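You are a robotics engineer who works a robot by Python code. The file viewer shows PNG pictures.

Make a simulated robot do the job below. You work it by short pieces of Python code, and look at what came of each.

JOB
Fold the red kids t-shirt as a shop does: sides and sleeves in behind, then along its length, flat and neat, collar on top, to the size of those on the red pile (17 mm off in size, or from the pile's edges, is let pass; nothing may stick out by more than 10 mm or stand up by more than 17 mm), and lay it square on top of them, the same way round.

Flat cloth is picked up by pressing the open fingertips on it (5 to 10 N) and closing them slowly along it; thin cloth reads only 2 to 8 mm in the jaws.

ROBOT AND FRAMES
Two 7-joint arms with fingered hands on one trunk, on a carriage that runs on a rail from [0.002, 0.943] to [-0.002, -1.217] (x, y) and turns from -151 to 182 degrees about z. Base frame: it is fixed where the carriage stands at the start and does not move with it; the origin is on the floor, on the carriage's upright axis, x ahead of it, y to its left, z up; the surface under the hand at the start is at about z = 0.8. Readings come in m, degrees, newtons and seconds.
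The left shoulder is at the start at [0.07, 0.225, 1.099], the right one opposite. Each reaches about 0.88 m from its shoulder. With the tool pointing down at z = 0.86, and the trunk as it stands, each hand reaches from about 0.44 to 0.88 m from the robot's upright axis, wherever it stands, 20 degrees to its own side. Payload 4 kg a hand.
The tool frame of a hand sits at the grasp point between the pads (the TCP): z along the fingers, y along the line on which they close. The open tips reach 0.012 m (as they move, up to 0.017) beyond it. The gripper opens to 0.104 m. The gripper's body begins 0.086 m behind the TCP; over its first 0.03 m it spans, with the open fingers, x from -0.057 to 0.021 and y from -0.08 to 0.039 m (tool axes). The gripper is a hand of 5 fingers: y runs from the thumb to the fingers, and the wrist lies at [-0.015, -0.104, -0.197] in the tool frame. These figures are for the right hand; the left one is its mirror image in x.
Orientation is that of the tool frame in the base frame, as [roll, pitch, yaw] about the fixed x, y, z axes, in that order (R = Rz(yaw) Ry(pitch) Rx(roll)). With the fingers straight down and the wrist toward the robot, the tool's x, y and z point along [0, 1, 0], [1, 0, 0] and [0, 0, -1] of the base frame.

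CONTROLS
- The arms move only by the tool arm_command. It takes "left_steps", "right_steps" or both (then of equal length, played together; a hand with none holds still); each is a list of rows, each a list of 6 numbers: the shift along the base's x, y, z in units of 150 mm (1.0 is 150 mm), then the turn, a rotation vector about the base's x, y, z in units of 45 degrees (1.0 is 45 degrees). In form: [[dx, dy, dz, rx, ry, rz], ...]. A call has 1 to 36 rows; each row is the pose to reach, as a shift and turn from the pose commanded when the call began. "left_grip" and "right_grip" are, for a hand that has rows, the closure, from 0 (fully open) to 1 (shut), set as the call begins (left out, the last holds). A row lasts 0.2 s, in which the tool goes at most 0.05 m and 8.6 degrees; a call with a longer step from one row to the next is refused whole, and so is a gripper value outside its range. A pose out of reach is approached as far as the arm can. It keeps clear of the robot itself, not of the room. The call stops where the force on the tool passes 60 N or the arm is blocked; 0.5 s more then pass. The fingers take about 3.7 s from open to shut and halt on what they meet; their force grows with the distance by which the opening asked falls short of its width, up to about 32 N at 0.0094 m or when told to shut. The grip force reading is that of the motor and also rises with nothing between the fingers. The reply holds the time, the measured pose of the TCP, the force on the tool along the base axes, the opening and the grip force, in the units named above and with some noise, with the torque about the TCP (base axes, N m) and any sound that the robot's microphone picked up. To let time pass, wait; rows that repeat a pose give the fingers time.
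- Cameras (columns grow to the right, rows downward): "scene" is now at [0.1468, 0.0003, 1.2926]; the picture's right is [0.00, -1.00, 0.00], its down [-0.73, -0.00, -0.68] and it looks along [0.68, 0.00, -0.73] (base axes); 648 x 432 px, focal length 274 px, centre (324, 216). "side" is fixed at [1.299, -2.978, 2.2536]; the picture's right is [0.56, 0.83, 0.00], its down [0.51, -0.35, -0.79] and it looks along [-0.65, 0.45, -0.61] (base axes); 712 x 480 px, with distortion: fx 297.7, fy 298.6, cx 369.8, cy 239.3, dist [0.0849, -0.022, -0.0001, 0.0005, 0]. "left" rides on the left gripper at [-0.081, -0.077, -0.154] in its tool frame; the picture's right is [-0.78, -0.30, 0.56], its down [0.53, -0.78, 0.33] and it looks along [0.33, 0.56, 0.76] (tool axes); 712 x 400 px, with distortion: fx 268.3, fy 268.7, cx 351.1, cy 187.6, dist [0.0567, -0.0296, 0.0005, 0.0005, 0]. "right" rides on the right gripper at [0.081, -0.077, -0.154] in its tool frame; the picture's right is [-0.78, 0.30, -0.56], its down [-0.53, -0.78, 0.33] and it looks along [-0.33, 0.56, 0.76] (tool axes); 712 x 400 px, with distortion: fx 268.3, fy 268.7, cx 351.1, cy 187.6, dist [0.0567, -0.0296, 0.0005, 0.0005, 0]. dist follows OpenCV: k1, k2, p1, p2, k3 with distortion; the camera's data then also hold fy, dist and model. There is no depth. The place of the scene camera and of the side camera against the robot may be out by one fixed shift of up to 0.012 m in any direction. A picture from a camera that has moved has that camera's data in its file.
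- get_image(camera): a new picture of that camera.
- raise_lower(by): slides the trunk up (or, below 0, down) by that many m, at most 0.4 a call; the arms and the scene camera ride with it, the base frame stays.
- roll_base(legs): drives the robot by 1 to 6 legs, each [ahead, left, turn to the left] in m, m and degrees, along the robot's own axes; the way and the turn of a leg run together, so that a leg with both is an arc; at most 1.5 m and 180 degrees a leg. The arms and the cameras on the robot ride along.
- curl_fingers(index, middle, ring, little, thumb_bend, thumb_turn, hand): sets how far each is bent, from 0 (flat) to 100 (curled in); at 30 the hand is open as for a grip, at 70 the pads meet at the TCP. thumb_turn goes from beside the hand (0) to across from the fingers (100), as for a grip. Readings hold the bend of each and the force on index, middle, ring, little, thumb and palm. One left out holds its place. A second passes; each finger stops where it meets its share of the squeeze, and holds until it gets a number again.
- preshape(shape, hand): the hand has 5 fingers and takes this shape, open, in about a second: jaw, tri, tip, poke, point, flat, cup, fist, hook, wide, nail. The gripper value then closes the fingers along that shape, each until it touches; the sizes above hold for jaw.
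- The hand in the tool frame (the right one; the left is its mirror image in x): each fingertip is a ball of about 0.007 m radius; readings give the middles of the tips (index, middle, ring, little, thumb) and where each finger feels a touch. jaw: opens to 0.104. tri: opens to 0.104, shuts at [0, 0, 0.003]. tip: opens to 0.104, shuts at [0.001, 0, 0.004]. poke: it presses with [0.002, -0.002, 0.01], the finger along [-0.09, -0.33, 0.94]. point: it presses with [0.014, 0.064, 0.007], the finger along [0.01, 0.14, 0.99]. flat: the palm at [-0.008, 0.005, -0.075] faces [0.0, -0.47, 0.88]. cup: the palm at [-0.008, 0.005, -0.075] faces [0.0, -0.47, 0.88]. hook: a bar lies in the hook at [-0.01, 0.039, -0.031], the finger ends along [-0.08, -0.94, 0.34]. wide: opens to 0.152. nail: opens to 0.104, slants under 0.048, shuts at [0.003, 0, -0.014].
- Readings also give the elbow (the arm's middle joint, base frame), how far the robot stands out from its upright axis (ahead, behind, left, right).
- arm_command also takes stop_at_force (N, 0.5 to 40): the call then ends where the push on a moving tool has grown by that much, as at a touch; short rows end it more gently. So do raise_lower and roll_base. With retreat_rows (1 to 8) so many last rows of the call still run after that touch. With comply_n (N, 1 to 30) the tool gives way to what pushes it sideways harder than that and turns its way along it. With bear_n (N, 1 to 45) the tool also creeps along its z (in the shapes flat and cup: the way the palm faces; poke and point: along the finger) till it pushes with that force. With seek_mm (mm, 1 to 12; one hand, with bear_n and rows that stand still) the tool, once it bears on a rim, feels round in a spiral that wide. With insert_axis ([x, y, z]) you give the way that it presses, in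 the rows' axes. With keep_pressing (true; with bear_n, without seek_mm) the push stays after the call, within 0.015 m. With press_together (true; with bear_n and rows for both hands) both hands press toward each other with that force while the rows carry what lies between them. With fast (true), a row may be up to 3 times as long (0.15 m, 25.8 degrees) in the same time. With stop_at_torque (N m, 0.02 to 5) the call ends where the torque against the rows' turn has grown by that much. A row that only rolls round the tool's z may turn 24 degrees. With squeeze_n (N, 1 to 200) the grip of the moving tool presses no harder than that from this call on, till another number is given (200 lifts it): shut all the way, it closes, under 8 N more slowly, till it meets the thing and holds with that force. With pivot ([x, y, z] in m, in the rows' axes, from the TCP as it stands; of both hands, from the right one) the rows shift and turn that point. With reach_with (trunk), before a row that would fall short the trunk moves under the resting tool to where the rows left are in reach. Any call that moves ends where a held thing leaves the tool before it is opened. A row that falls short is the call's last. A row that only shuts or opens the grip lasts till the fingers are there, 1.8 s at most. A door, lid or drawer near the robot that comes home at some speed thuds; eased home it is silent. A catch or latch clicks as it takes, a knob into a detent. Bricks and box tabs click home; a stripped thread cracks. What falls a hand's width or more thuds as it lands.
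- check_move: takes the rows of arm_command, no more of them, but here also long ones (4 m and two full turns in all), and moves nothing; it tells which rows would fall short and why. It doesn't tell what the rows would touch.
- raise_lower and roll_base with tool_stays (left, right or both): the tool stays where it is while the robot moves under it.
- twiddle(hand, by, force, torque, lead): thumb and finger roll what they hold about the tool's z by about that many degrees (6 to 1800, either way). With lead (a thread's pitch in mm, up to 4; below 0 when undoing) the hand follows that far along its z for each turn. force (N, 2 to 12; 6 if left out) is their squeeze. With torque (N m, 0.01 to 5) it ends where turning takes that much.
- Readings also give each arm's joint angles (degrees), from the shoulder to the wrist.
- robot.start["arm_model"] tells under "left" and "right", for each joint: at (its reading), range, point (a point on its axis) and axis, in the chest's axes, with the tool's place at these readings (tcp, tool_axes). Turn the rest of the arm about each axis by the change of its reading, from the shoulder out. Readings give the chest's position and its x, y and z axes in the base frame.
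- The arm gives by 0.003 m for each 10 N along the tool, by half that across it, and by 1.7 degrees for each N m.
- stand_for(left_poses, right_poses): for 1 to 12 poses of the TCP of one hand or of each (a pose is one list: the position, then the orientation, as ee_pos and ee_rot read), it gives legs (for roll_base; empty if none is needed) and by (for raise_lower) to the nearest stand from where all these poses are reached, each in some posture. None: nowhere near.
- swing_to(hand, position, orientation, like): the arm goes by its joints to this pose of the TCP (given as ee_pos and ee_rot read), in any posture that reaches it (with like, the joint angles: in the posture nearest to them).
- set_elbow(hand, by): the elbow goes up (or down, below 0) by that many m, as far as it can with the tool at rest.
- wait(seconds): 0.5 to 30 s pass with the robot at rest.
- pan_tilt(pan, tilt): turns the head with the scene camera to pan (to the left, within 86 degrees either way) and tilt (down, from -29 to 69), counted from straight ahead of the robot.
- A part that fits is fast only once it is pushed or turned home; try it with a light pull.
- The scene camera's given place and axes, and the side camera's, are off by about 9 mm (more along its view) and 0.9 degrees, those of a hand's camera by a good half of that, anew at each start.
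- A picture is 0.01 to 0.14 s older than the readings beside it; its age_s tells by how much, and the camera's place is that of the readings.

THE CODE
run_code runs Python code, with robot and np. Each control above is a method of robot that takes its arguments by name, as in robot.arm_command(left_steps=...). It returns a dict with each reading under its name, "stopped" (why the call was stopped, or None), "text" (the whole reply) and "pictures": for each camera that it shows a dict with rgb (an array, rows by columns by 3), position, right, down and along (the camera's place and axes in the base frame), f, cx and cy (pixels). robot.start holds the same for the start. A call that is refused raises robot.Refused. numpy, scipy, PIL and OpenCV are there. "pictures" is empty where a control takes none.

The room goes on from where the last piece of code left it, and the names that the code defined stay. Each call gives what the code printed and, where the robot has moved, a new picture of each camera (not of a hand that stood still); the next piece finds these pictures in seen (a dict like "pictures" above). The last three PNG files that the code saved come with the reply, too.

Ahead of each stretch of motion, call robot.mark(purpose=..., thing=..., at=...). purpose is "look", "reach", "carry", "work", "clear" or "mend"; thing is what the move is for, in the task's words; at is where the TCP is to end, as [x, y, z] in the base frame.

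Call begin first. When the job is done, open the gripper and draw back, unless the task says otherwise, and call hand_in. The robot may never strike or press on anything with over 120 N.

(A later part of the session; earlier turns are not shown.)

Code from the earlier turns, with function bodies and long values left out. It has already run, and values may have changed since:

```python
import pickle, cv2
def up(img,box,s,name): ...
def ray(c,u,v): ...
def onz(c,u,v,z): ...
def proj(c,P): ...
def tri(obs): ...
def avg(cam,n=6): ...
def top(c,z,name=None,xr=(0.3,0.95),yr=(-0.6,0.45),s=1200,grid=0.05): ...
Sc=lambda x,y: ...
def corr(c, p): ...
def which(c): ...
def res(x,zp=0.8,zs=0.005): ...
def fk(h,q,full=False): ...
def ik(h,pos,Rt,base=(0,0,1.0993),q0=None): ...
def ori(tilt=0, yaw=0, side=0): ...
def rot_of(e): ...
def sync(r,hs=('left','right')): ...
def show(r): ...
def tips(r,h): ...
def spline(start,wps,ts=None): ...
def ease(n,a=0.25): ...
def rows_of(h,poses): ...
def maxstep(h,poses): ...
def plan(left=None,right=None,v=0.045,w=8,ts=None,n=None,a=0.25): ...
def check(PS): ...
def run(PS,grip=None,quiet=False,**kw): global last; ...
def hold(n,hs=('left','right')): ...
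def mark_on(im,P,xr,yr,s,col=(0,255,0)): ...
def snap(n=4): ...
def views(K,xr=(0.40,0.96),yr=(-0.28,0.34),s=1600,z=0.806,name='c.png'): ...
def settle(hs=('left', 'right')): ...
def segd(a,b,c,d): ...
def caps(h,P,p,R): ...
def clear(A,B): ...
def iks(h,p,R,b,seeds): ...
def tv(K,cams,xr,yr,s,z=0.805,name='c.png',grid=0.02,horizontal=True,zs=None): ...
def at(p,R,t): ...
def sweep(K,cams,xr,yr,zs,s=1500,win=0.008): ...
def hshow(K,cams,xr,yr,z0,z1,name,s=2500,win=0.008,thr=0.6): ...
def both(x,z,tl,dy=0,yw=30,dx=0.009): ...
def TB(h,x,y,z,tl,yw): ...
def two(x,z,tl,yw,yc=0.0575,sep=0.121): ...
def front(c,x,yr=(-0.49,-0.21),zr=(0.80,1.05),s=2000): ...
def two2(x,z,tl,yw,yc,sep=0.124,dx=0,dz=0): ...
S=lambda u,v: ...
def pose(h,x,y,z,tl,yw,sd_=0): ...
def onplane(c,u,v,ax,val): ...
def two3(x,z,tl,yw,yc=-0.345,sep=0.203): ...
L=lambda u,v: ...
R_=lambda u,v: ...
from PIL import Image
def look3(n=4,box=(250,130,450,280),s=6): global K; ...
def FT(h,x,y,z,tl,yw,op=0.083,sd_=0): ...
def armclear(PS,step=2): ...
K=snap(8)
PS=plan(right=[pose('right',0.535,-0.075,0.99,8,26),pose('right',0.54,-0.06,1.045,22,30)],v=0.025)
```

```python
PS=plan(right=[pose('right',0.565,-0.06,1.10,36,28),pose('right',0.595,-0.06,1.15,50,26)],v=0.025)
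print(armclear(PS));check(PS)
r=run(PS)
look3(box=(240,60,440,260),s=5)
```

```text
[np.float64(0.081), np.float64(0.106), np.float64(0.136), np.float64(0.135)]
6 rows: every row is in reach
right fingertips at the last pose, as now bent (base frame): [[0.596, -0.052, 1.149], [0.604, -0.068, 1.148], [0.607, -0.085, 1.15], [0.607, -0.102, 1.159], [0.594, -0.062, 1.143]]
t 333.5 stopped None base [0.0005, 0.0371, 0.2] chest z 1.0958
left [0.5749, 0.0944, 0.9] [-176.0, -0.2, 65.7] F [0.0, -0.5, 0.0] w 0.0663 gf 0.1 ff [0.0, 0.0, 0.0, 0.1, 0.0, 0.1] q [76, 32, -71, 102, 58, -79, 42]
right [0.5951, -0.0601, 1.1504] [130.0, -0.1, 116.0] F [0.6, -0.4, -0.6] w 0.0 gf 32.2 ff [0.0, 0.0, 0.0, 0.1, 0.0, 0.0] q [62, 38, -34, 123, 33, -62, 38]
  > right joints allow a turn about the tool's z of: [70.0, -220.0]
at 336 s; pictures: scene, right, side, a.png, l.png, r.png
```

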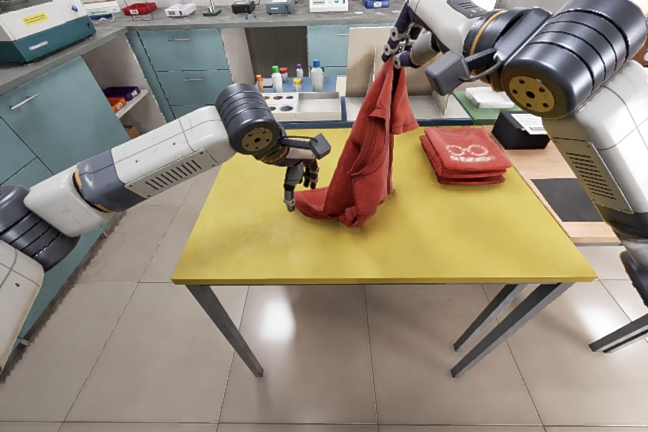

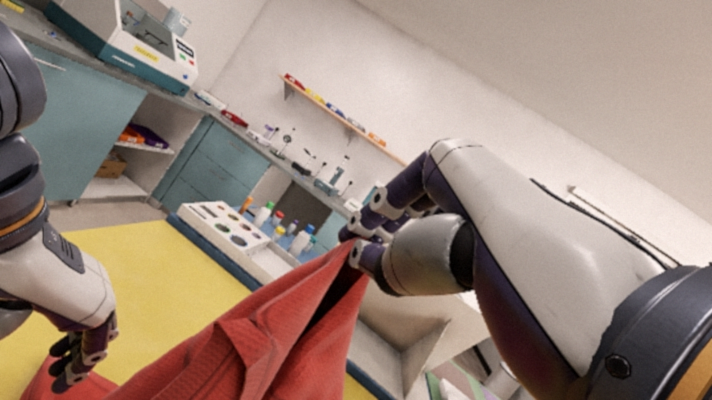

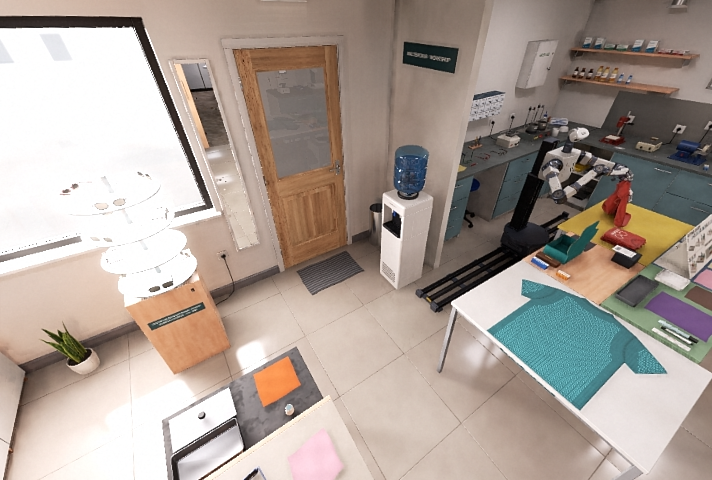

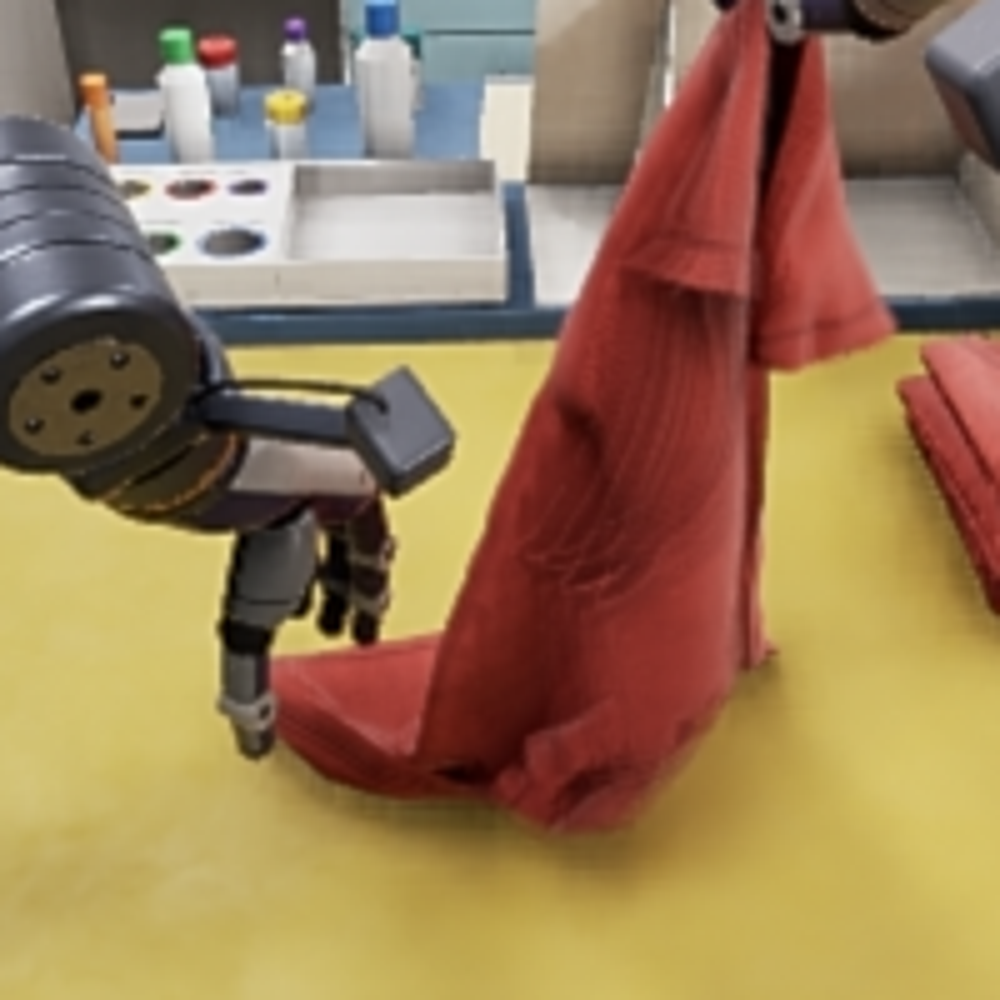

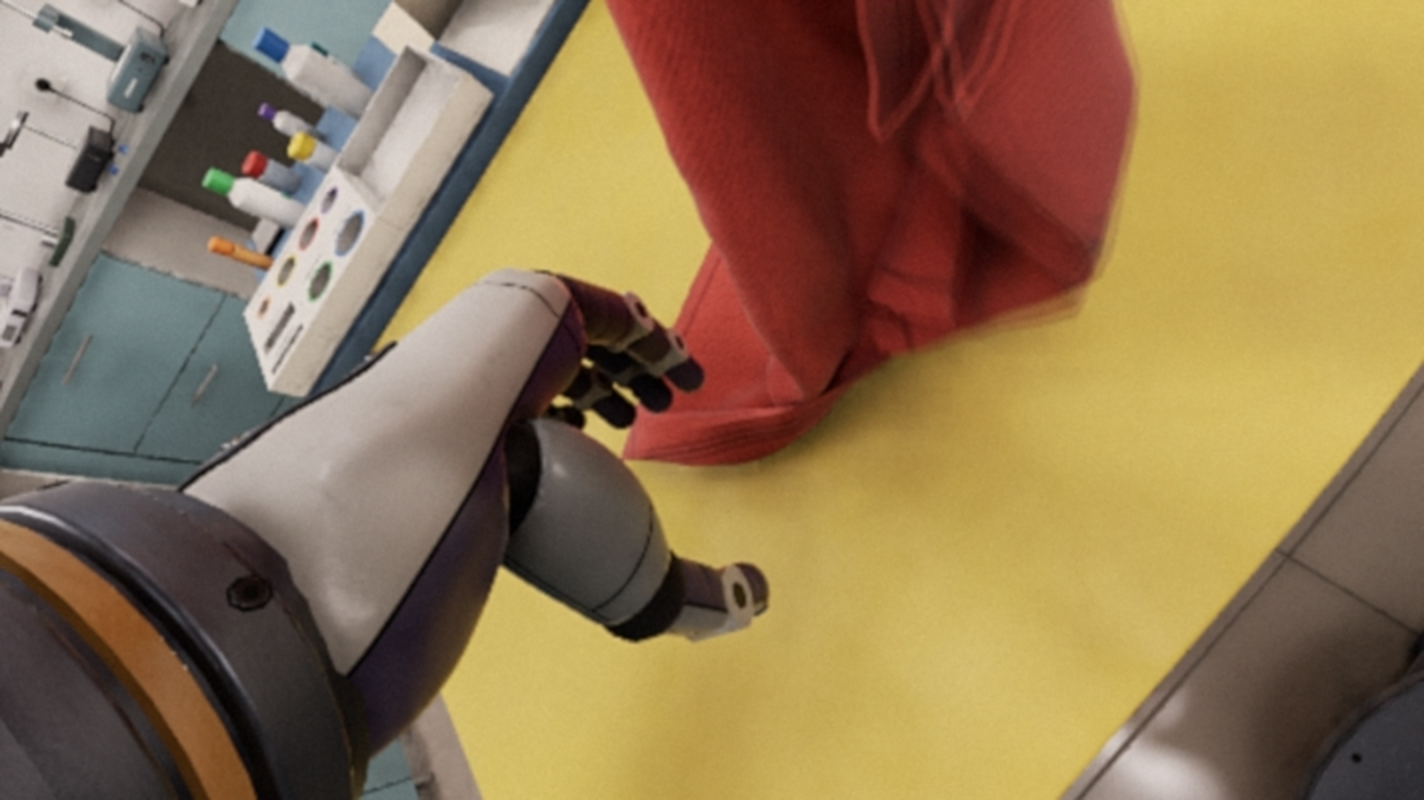

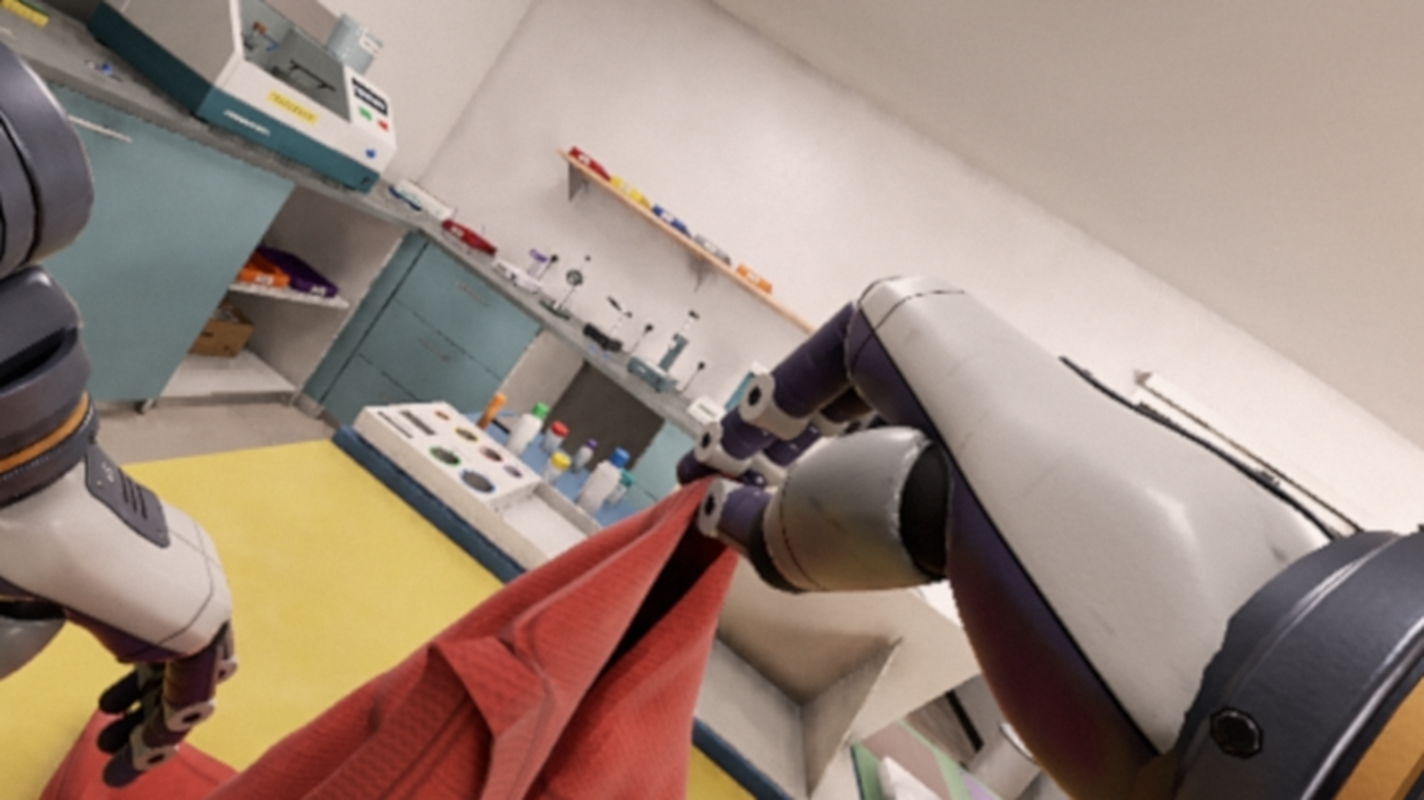

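```python
r=robot.wait(seconds=2.0);last=r
K=snap(5)
up(K['scene']['rgb'],(290,60,430,240),6,'a.png')
up(K['left']['rgb'],(290,0,600,250),4,'l.png')
S=avg('side',6)
up(S['rgb'],(570,140,680,260),8,'b.png')
```

```text
at 338 s; pictures: scene, side, a.png, l.png, b.png
```

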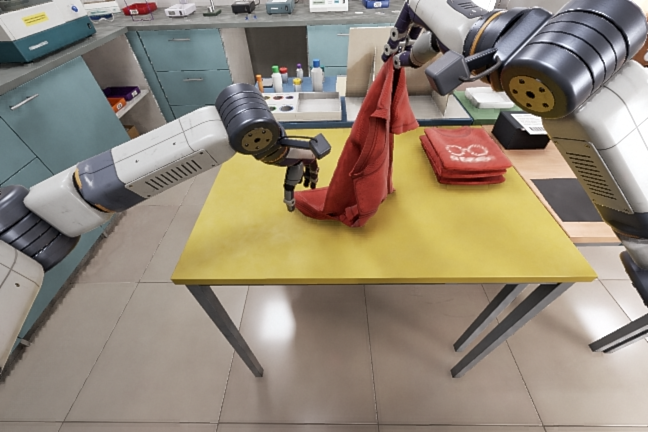

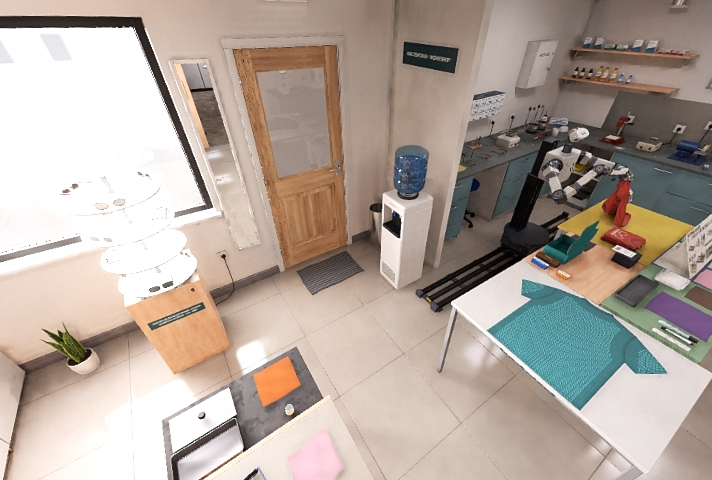

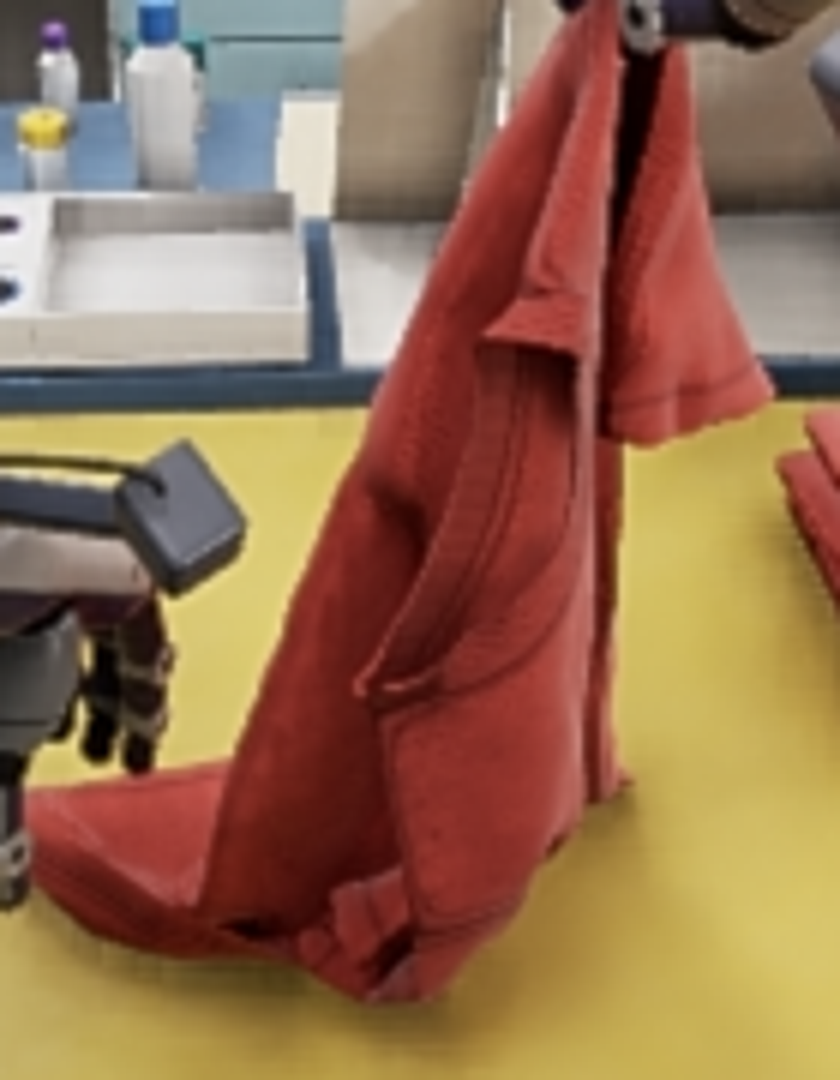

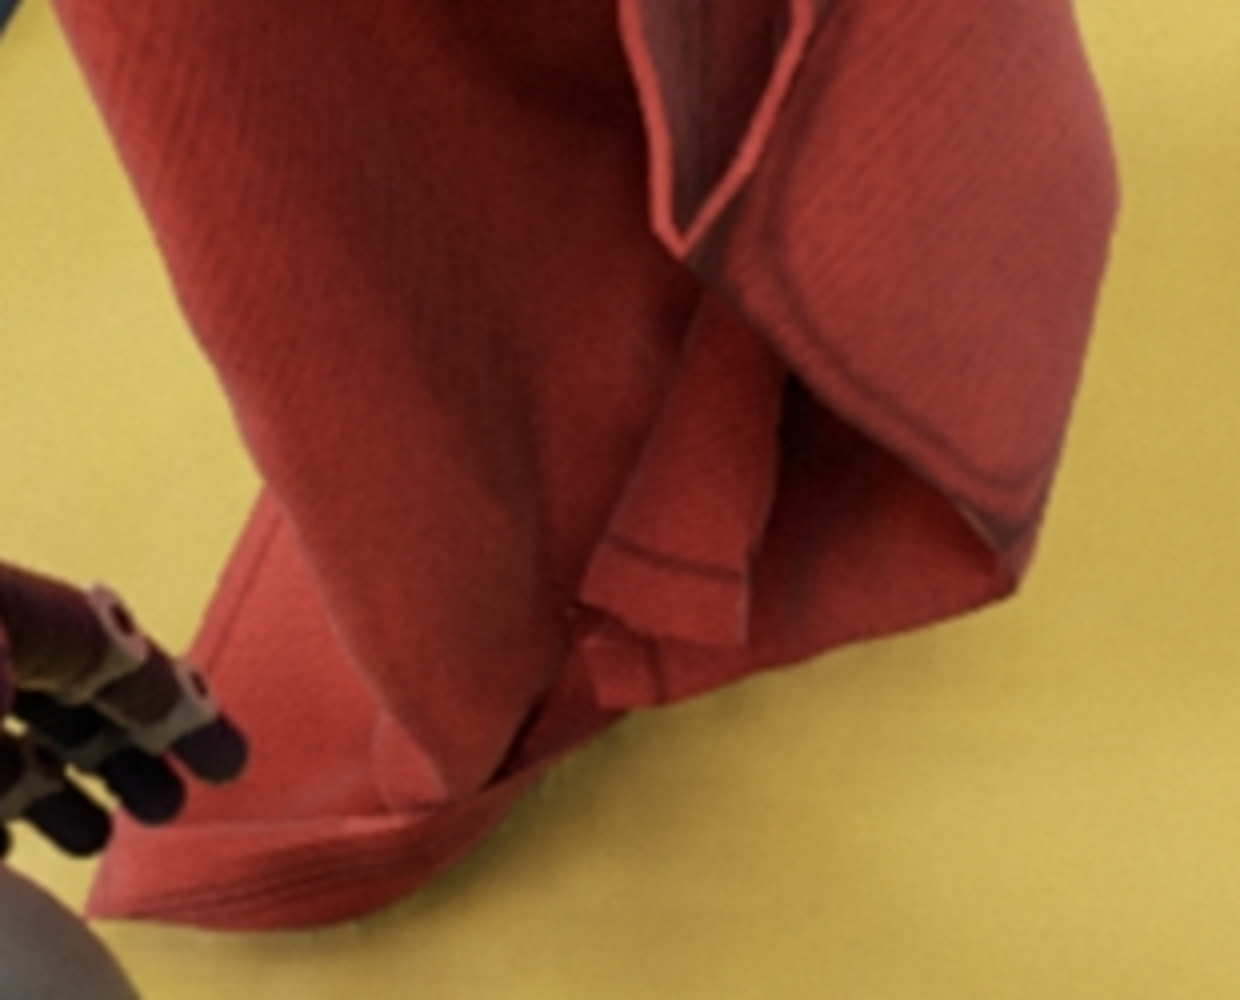

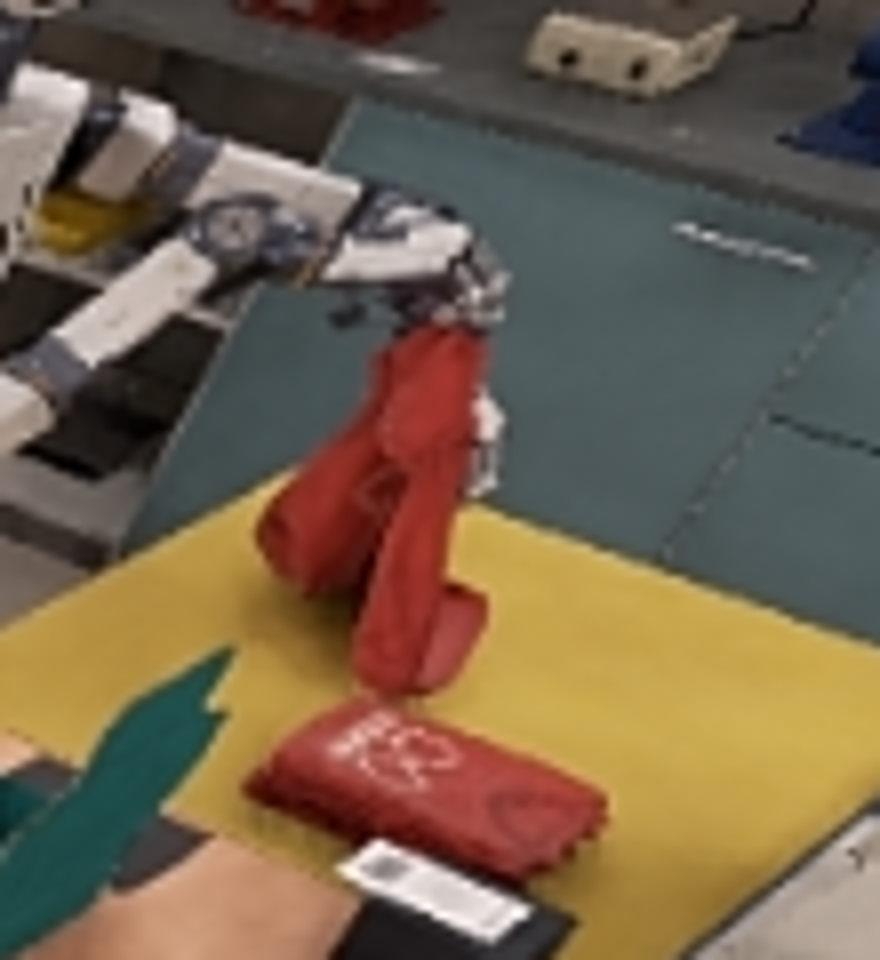

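```python
def sc(u,v): return (K['scene'],290+u/6-0.42,60+v/6-0.42)
def lf(u,v): return (K['left'],290+u/4-0.38,v/4-0.38)
for k,v in {'neck tip':[sc(358,690),lf(682,255)],'collar seam':[sc(380,718),lf(745,320)],'armhole top':[sc(416,942),lf(985,520)],
            'corner':[sc(412,1000),lf(1015,592)],'sleeve tip a':[sc(330,893),lf(582,600)],'sleeve tip b':[sc(345,955),lf(745,643)],'cuff low':[sc(300,945),lf(600,700)],
            'ridge foot':[sc(200,915),lf(448,803)],'hem L':[sc(25,795),lf(87,915)]}.items():
    print(k,tri(v))
Z,Q=hshow(K,['scene','left'],(0.44,0.64),(-0.10,0.06),0.86,1.02,'h.png',s=4000)
```

```text
neck tip (array([ 0.53184557, -0.00162539,  0.98365908]), [array([-0.8,  1. ]), array([-0.7, -7.4])])
collar seam (array([ 0.53126006, -0.00679922,  0.9716667 ]), [array([-1.9,  1.9]), array([  0.2, -13.7])])
armhole top (array([ 0.52072311, -0.02627177,  0.89074902]), [array([ 0.4, -0.2]), array([-0.3,  1.4])])
corner (array([ 0.51611181, -0.0266431 ,  0.86748898]), [array([ 0.6, -0.3]), array([-0.6,  2.2])])
sleeve tip a (array([ 0.58634666, -0.00120609,  0.84801819]), [array([-0.3,  0.2]), array([ 0.3, -1. ])])
sleeve tip b (array([ 0.55069092, -0.00579392,  0.85258996]), [array([ 0.2, -0.1]), array([-0.2,  0.5])])
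cuff low (array([0.57793058, 0.01122929, 0.82844485]), [array([-0.9,  0.2]), array([ 0.9, -2.1])])
ridge foot (array([0.58975885, 0.0496766 , 0.83436679]), [array([-1.,  0.]), array([ 1.5, -2.1])])
hem L (array([0.62705059, 0.11771006, 0.86881118]), [array([-1.6, -1.5]), array([ 5.2, -1.3])])
at 338 s; pictures: h.png
```

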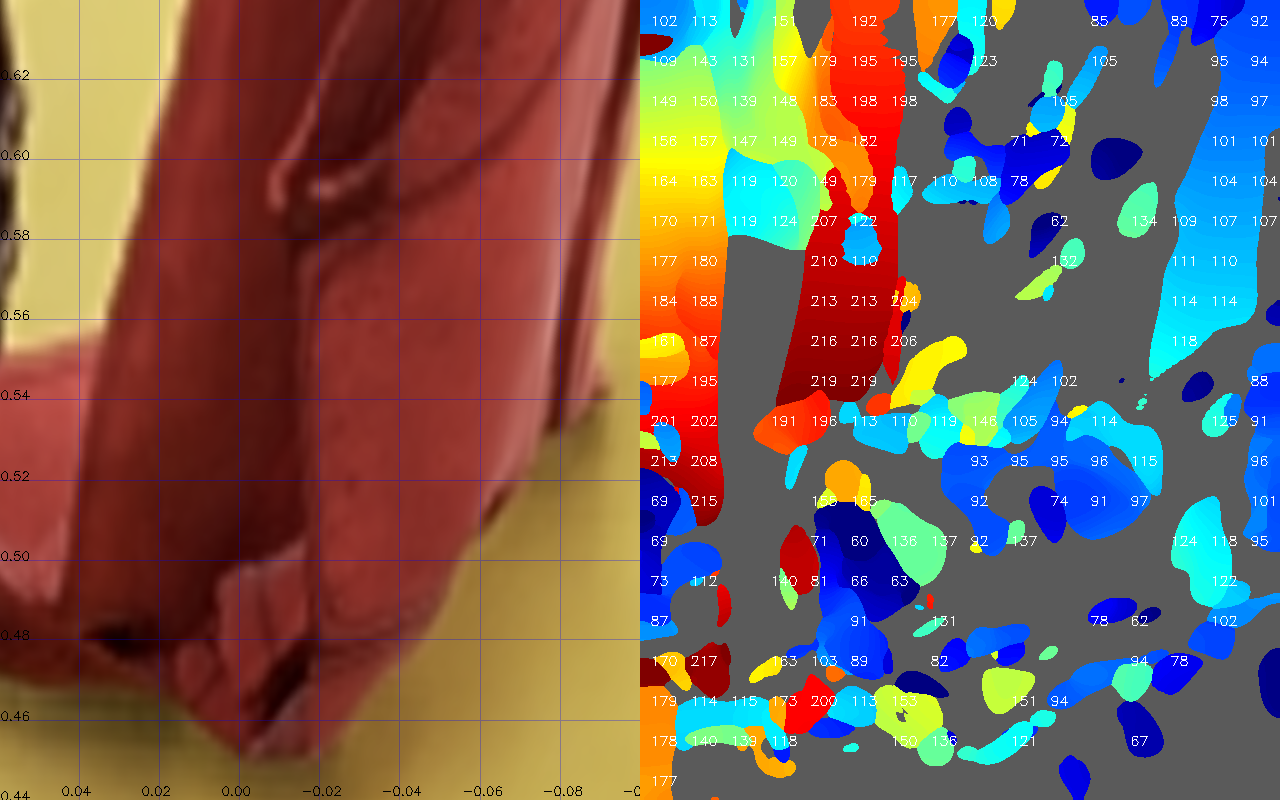

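```python
RG=ori(15,0,-65)
G=np.array([0.523,-0.027,0.925])
zt=RG.apply([0,0,1]);print(zt,RG.apply([0,1,0]))
pre=G-0.05*zt
PS=plan(left=[((0.535,0.075,0.93),ori(6,-12,-35)),(pre,RG)],v=0.03)
print(armclear(PS));check(PS)
```

```text
[ 0.25881905 -0.8754261  -0.40821789] [0.96592583 0.23456972 0.10938165]
[np.float64(0.134), np.float64(0.135), np.float64(0.143), np.float64(0.153), np.float64(0.154), np.float64(0.149), np.float64(0.148)]
12 rows: every row is in reach
left fingertips at the last pose, as now bent (base frame): [[0.551, 0.02, 0.954], [0.551, 0.027, 0.938], [0.551, 0.038, 0.926], [0.548, 0.056, 0.916], [0.47, 0.004, 0.94]]
at 338 s; pictures: scene, side
```

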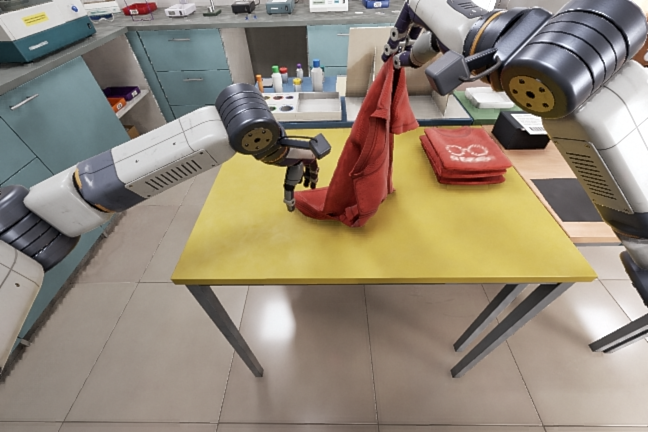

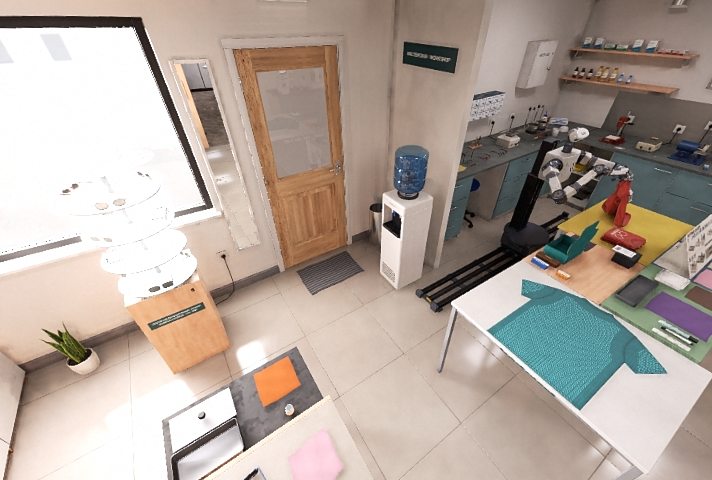

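```python
robot.mark(purpose="mend",thing="left shoulder of the red t-shirt",at=list(G))
r=run(PS,grip={'left':0.55})
K=snap(4)
def dots(c,P,box,s,name,col=(0,255,0)):
    x0,y0,x1,y1=box
    im=np.array(Image.fromarray(c['rgb'][y0:y1,x0:x1]).resize(((x1-x0)*s,(y1-y0)*s),Image.BICUBIC))
    for i,p in enumerate(np.atleast_2d(P)):
        u,v=proj(c,np.array(p,float))
        cv2.circle(im,(int((u-x0+.5)*s),int((v-y0+.5)*s)),6,col,1);cv2.putText(im,str(i),(int((u-x0+.5)*s)+7,int((v-y0+.5)*s)),0,.5,col,1)
    Image.fromarray(im).save(name)
P=[G,(0.532,-0.002,0.984),(0.521,-0.026,0.891)]
dots(K['scene'],P,(290,120,430,250),7,'a.png')
dots(K['left'],P,(200,0,712,400),3,'l.png')
```

```text
t 340.6 stopped None base [0.0005, 0.0371, 0.2] chest z 1.0961
left [0.51, 0.0166, 0.9454] [164.7, 65.1, 89.7] F [0.1, 0.4, -0.3] w 0.0471 gf 0.1 ff [0.0, 0.0, 0.0, 0.0, 0.0, 0.0] q [34, 33, -48, 130, 12, -54, 108]
right [0.595, -0.0602, 1.1499] [130.0, -0.1, 116.0] F [0.6, -0.2, -0.4] w 0.0 gf 32.0 ff [0.0, 0.0, 0.0, 0.0, 0.1, 0.1] q [62, 39, -34, 123, 33, -62, 38]
  > left joints allow a turn about the tool's z of: [340.0, -100.0]
at 341 s; pictures: scene, left, side, a.png, l.png
```

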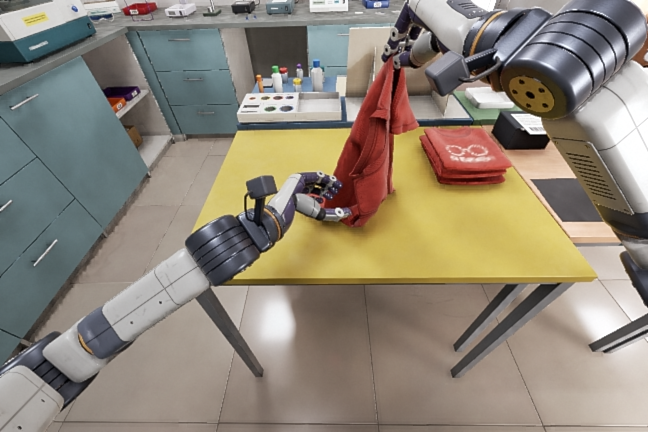

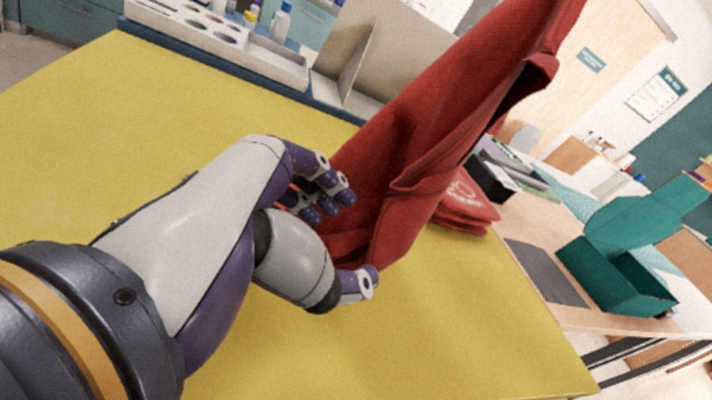

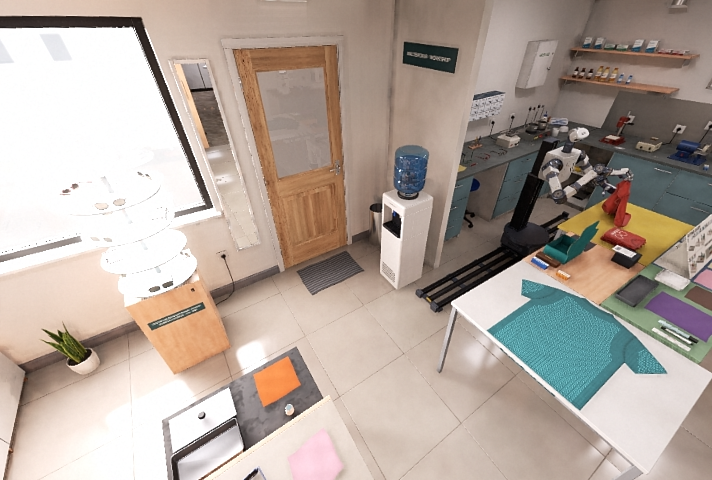

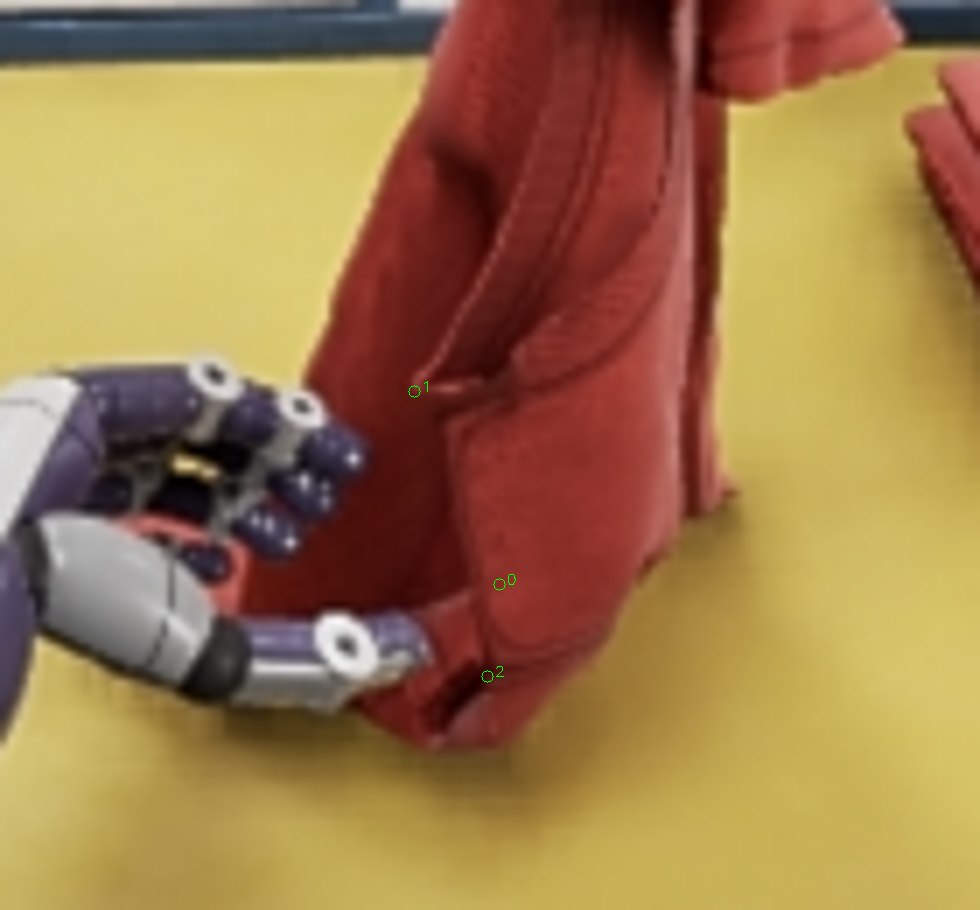

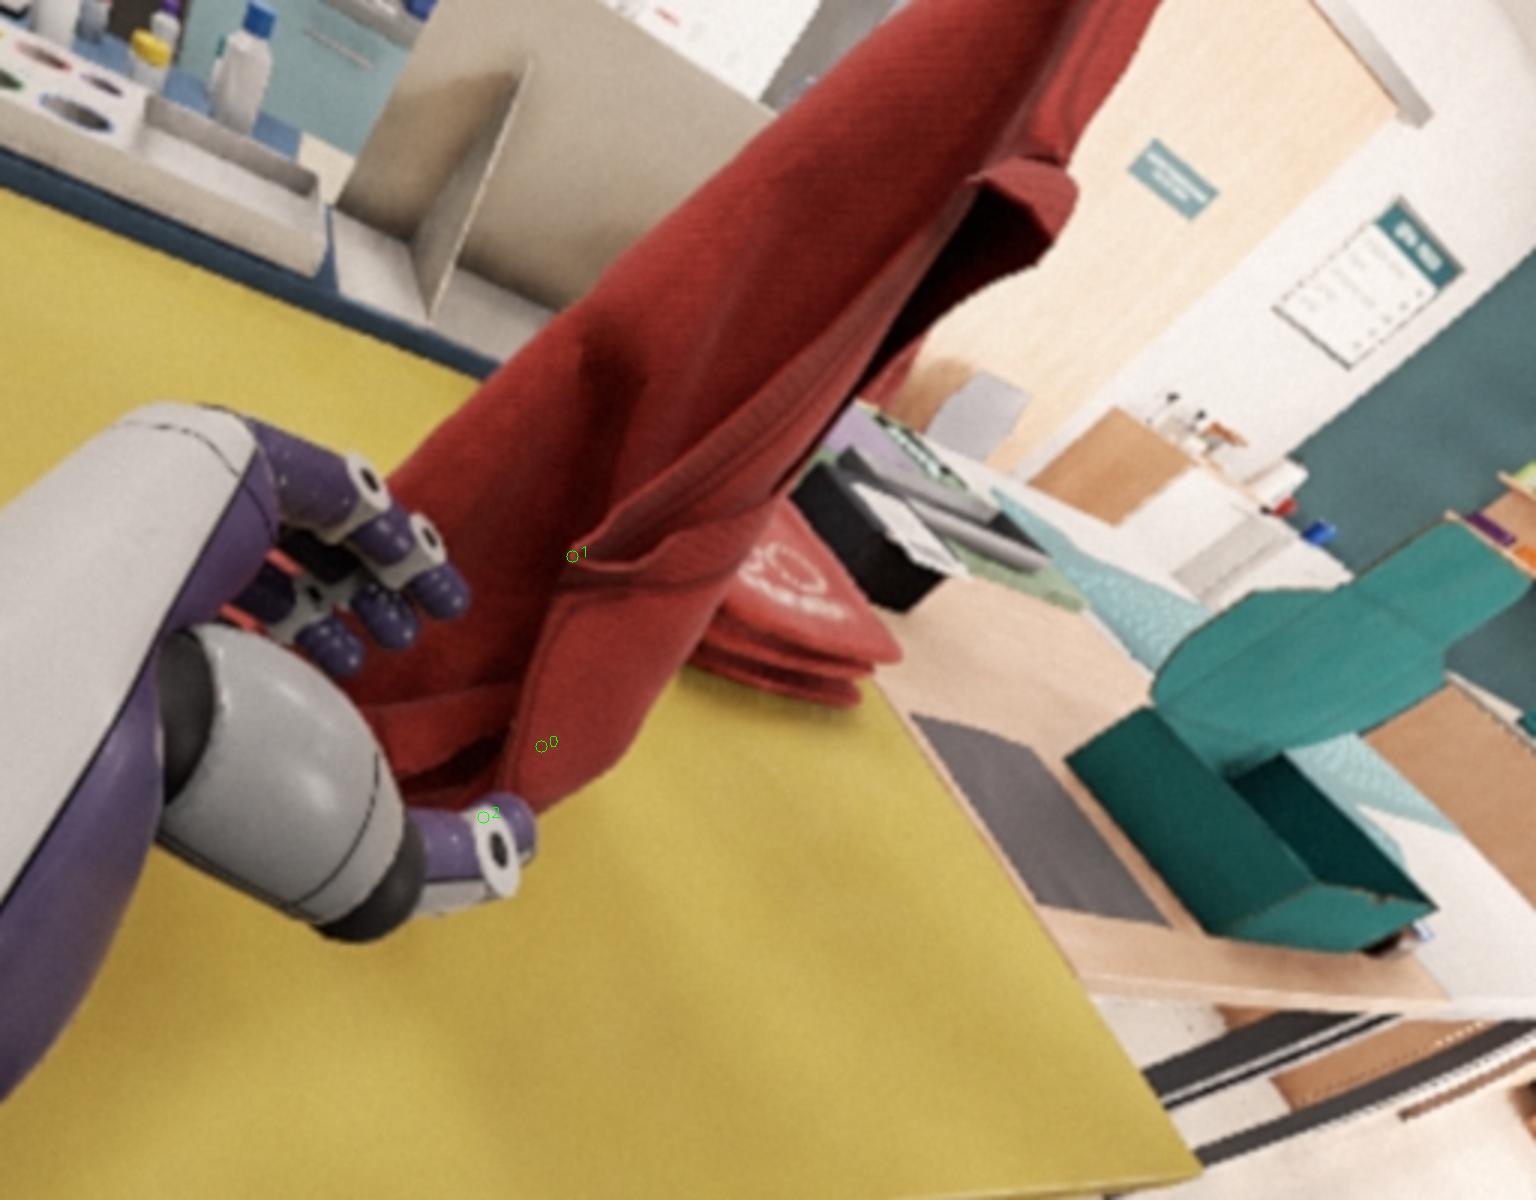

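```python
G=np.array([0.521,-0.035,0.925])
PS=plan(left=[(G,RG)],v=0.015)
r=run(PS,quiet=True)
r=run(hold(9,['left']),grip=1)
K=snap(3)
dots(K['scene'],[G],(290,120,430,250),7,'a.png')
dots(K['left'],[G],(200,0,712,400),3,'l.png')
```

```text
t 346.4 stopped None base [0.0005, 0.0371, 0.2] chest z 1.096
left [0.5208, -0.0357, 0.9251] [164.4, 65.1, 89.5] F [0.3, 0.7, 0.0] w 0.0 gf 31.6 ff [0.1, 0.1, 0.0, 0.0, 0.0, 0.1] q [34, 24, -52, 123, 5, -55, 107]
right [0.5951, -0.0603, 1.1499] [130.0, -0.1, 116.0] F [0.6, -0.3, -0.4] w 0.0 gf 32.1 ff [0.1, 0.0, 0.1, 0.0, 0.0, 0.1] q [62, 39, -34, 123, 33, -62, 38]
  > left joints allow a turn about the tool's z of: [330.0, -110.0]
at 349 s; pictures: scene, left, side, a.png, l.png
```

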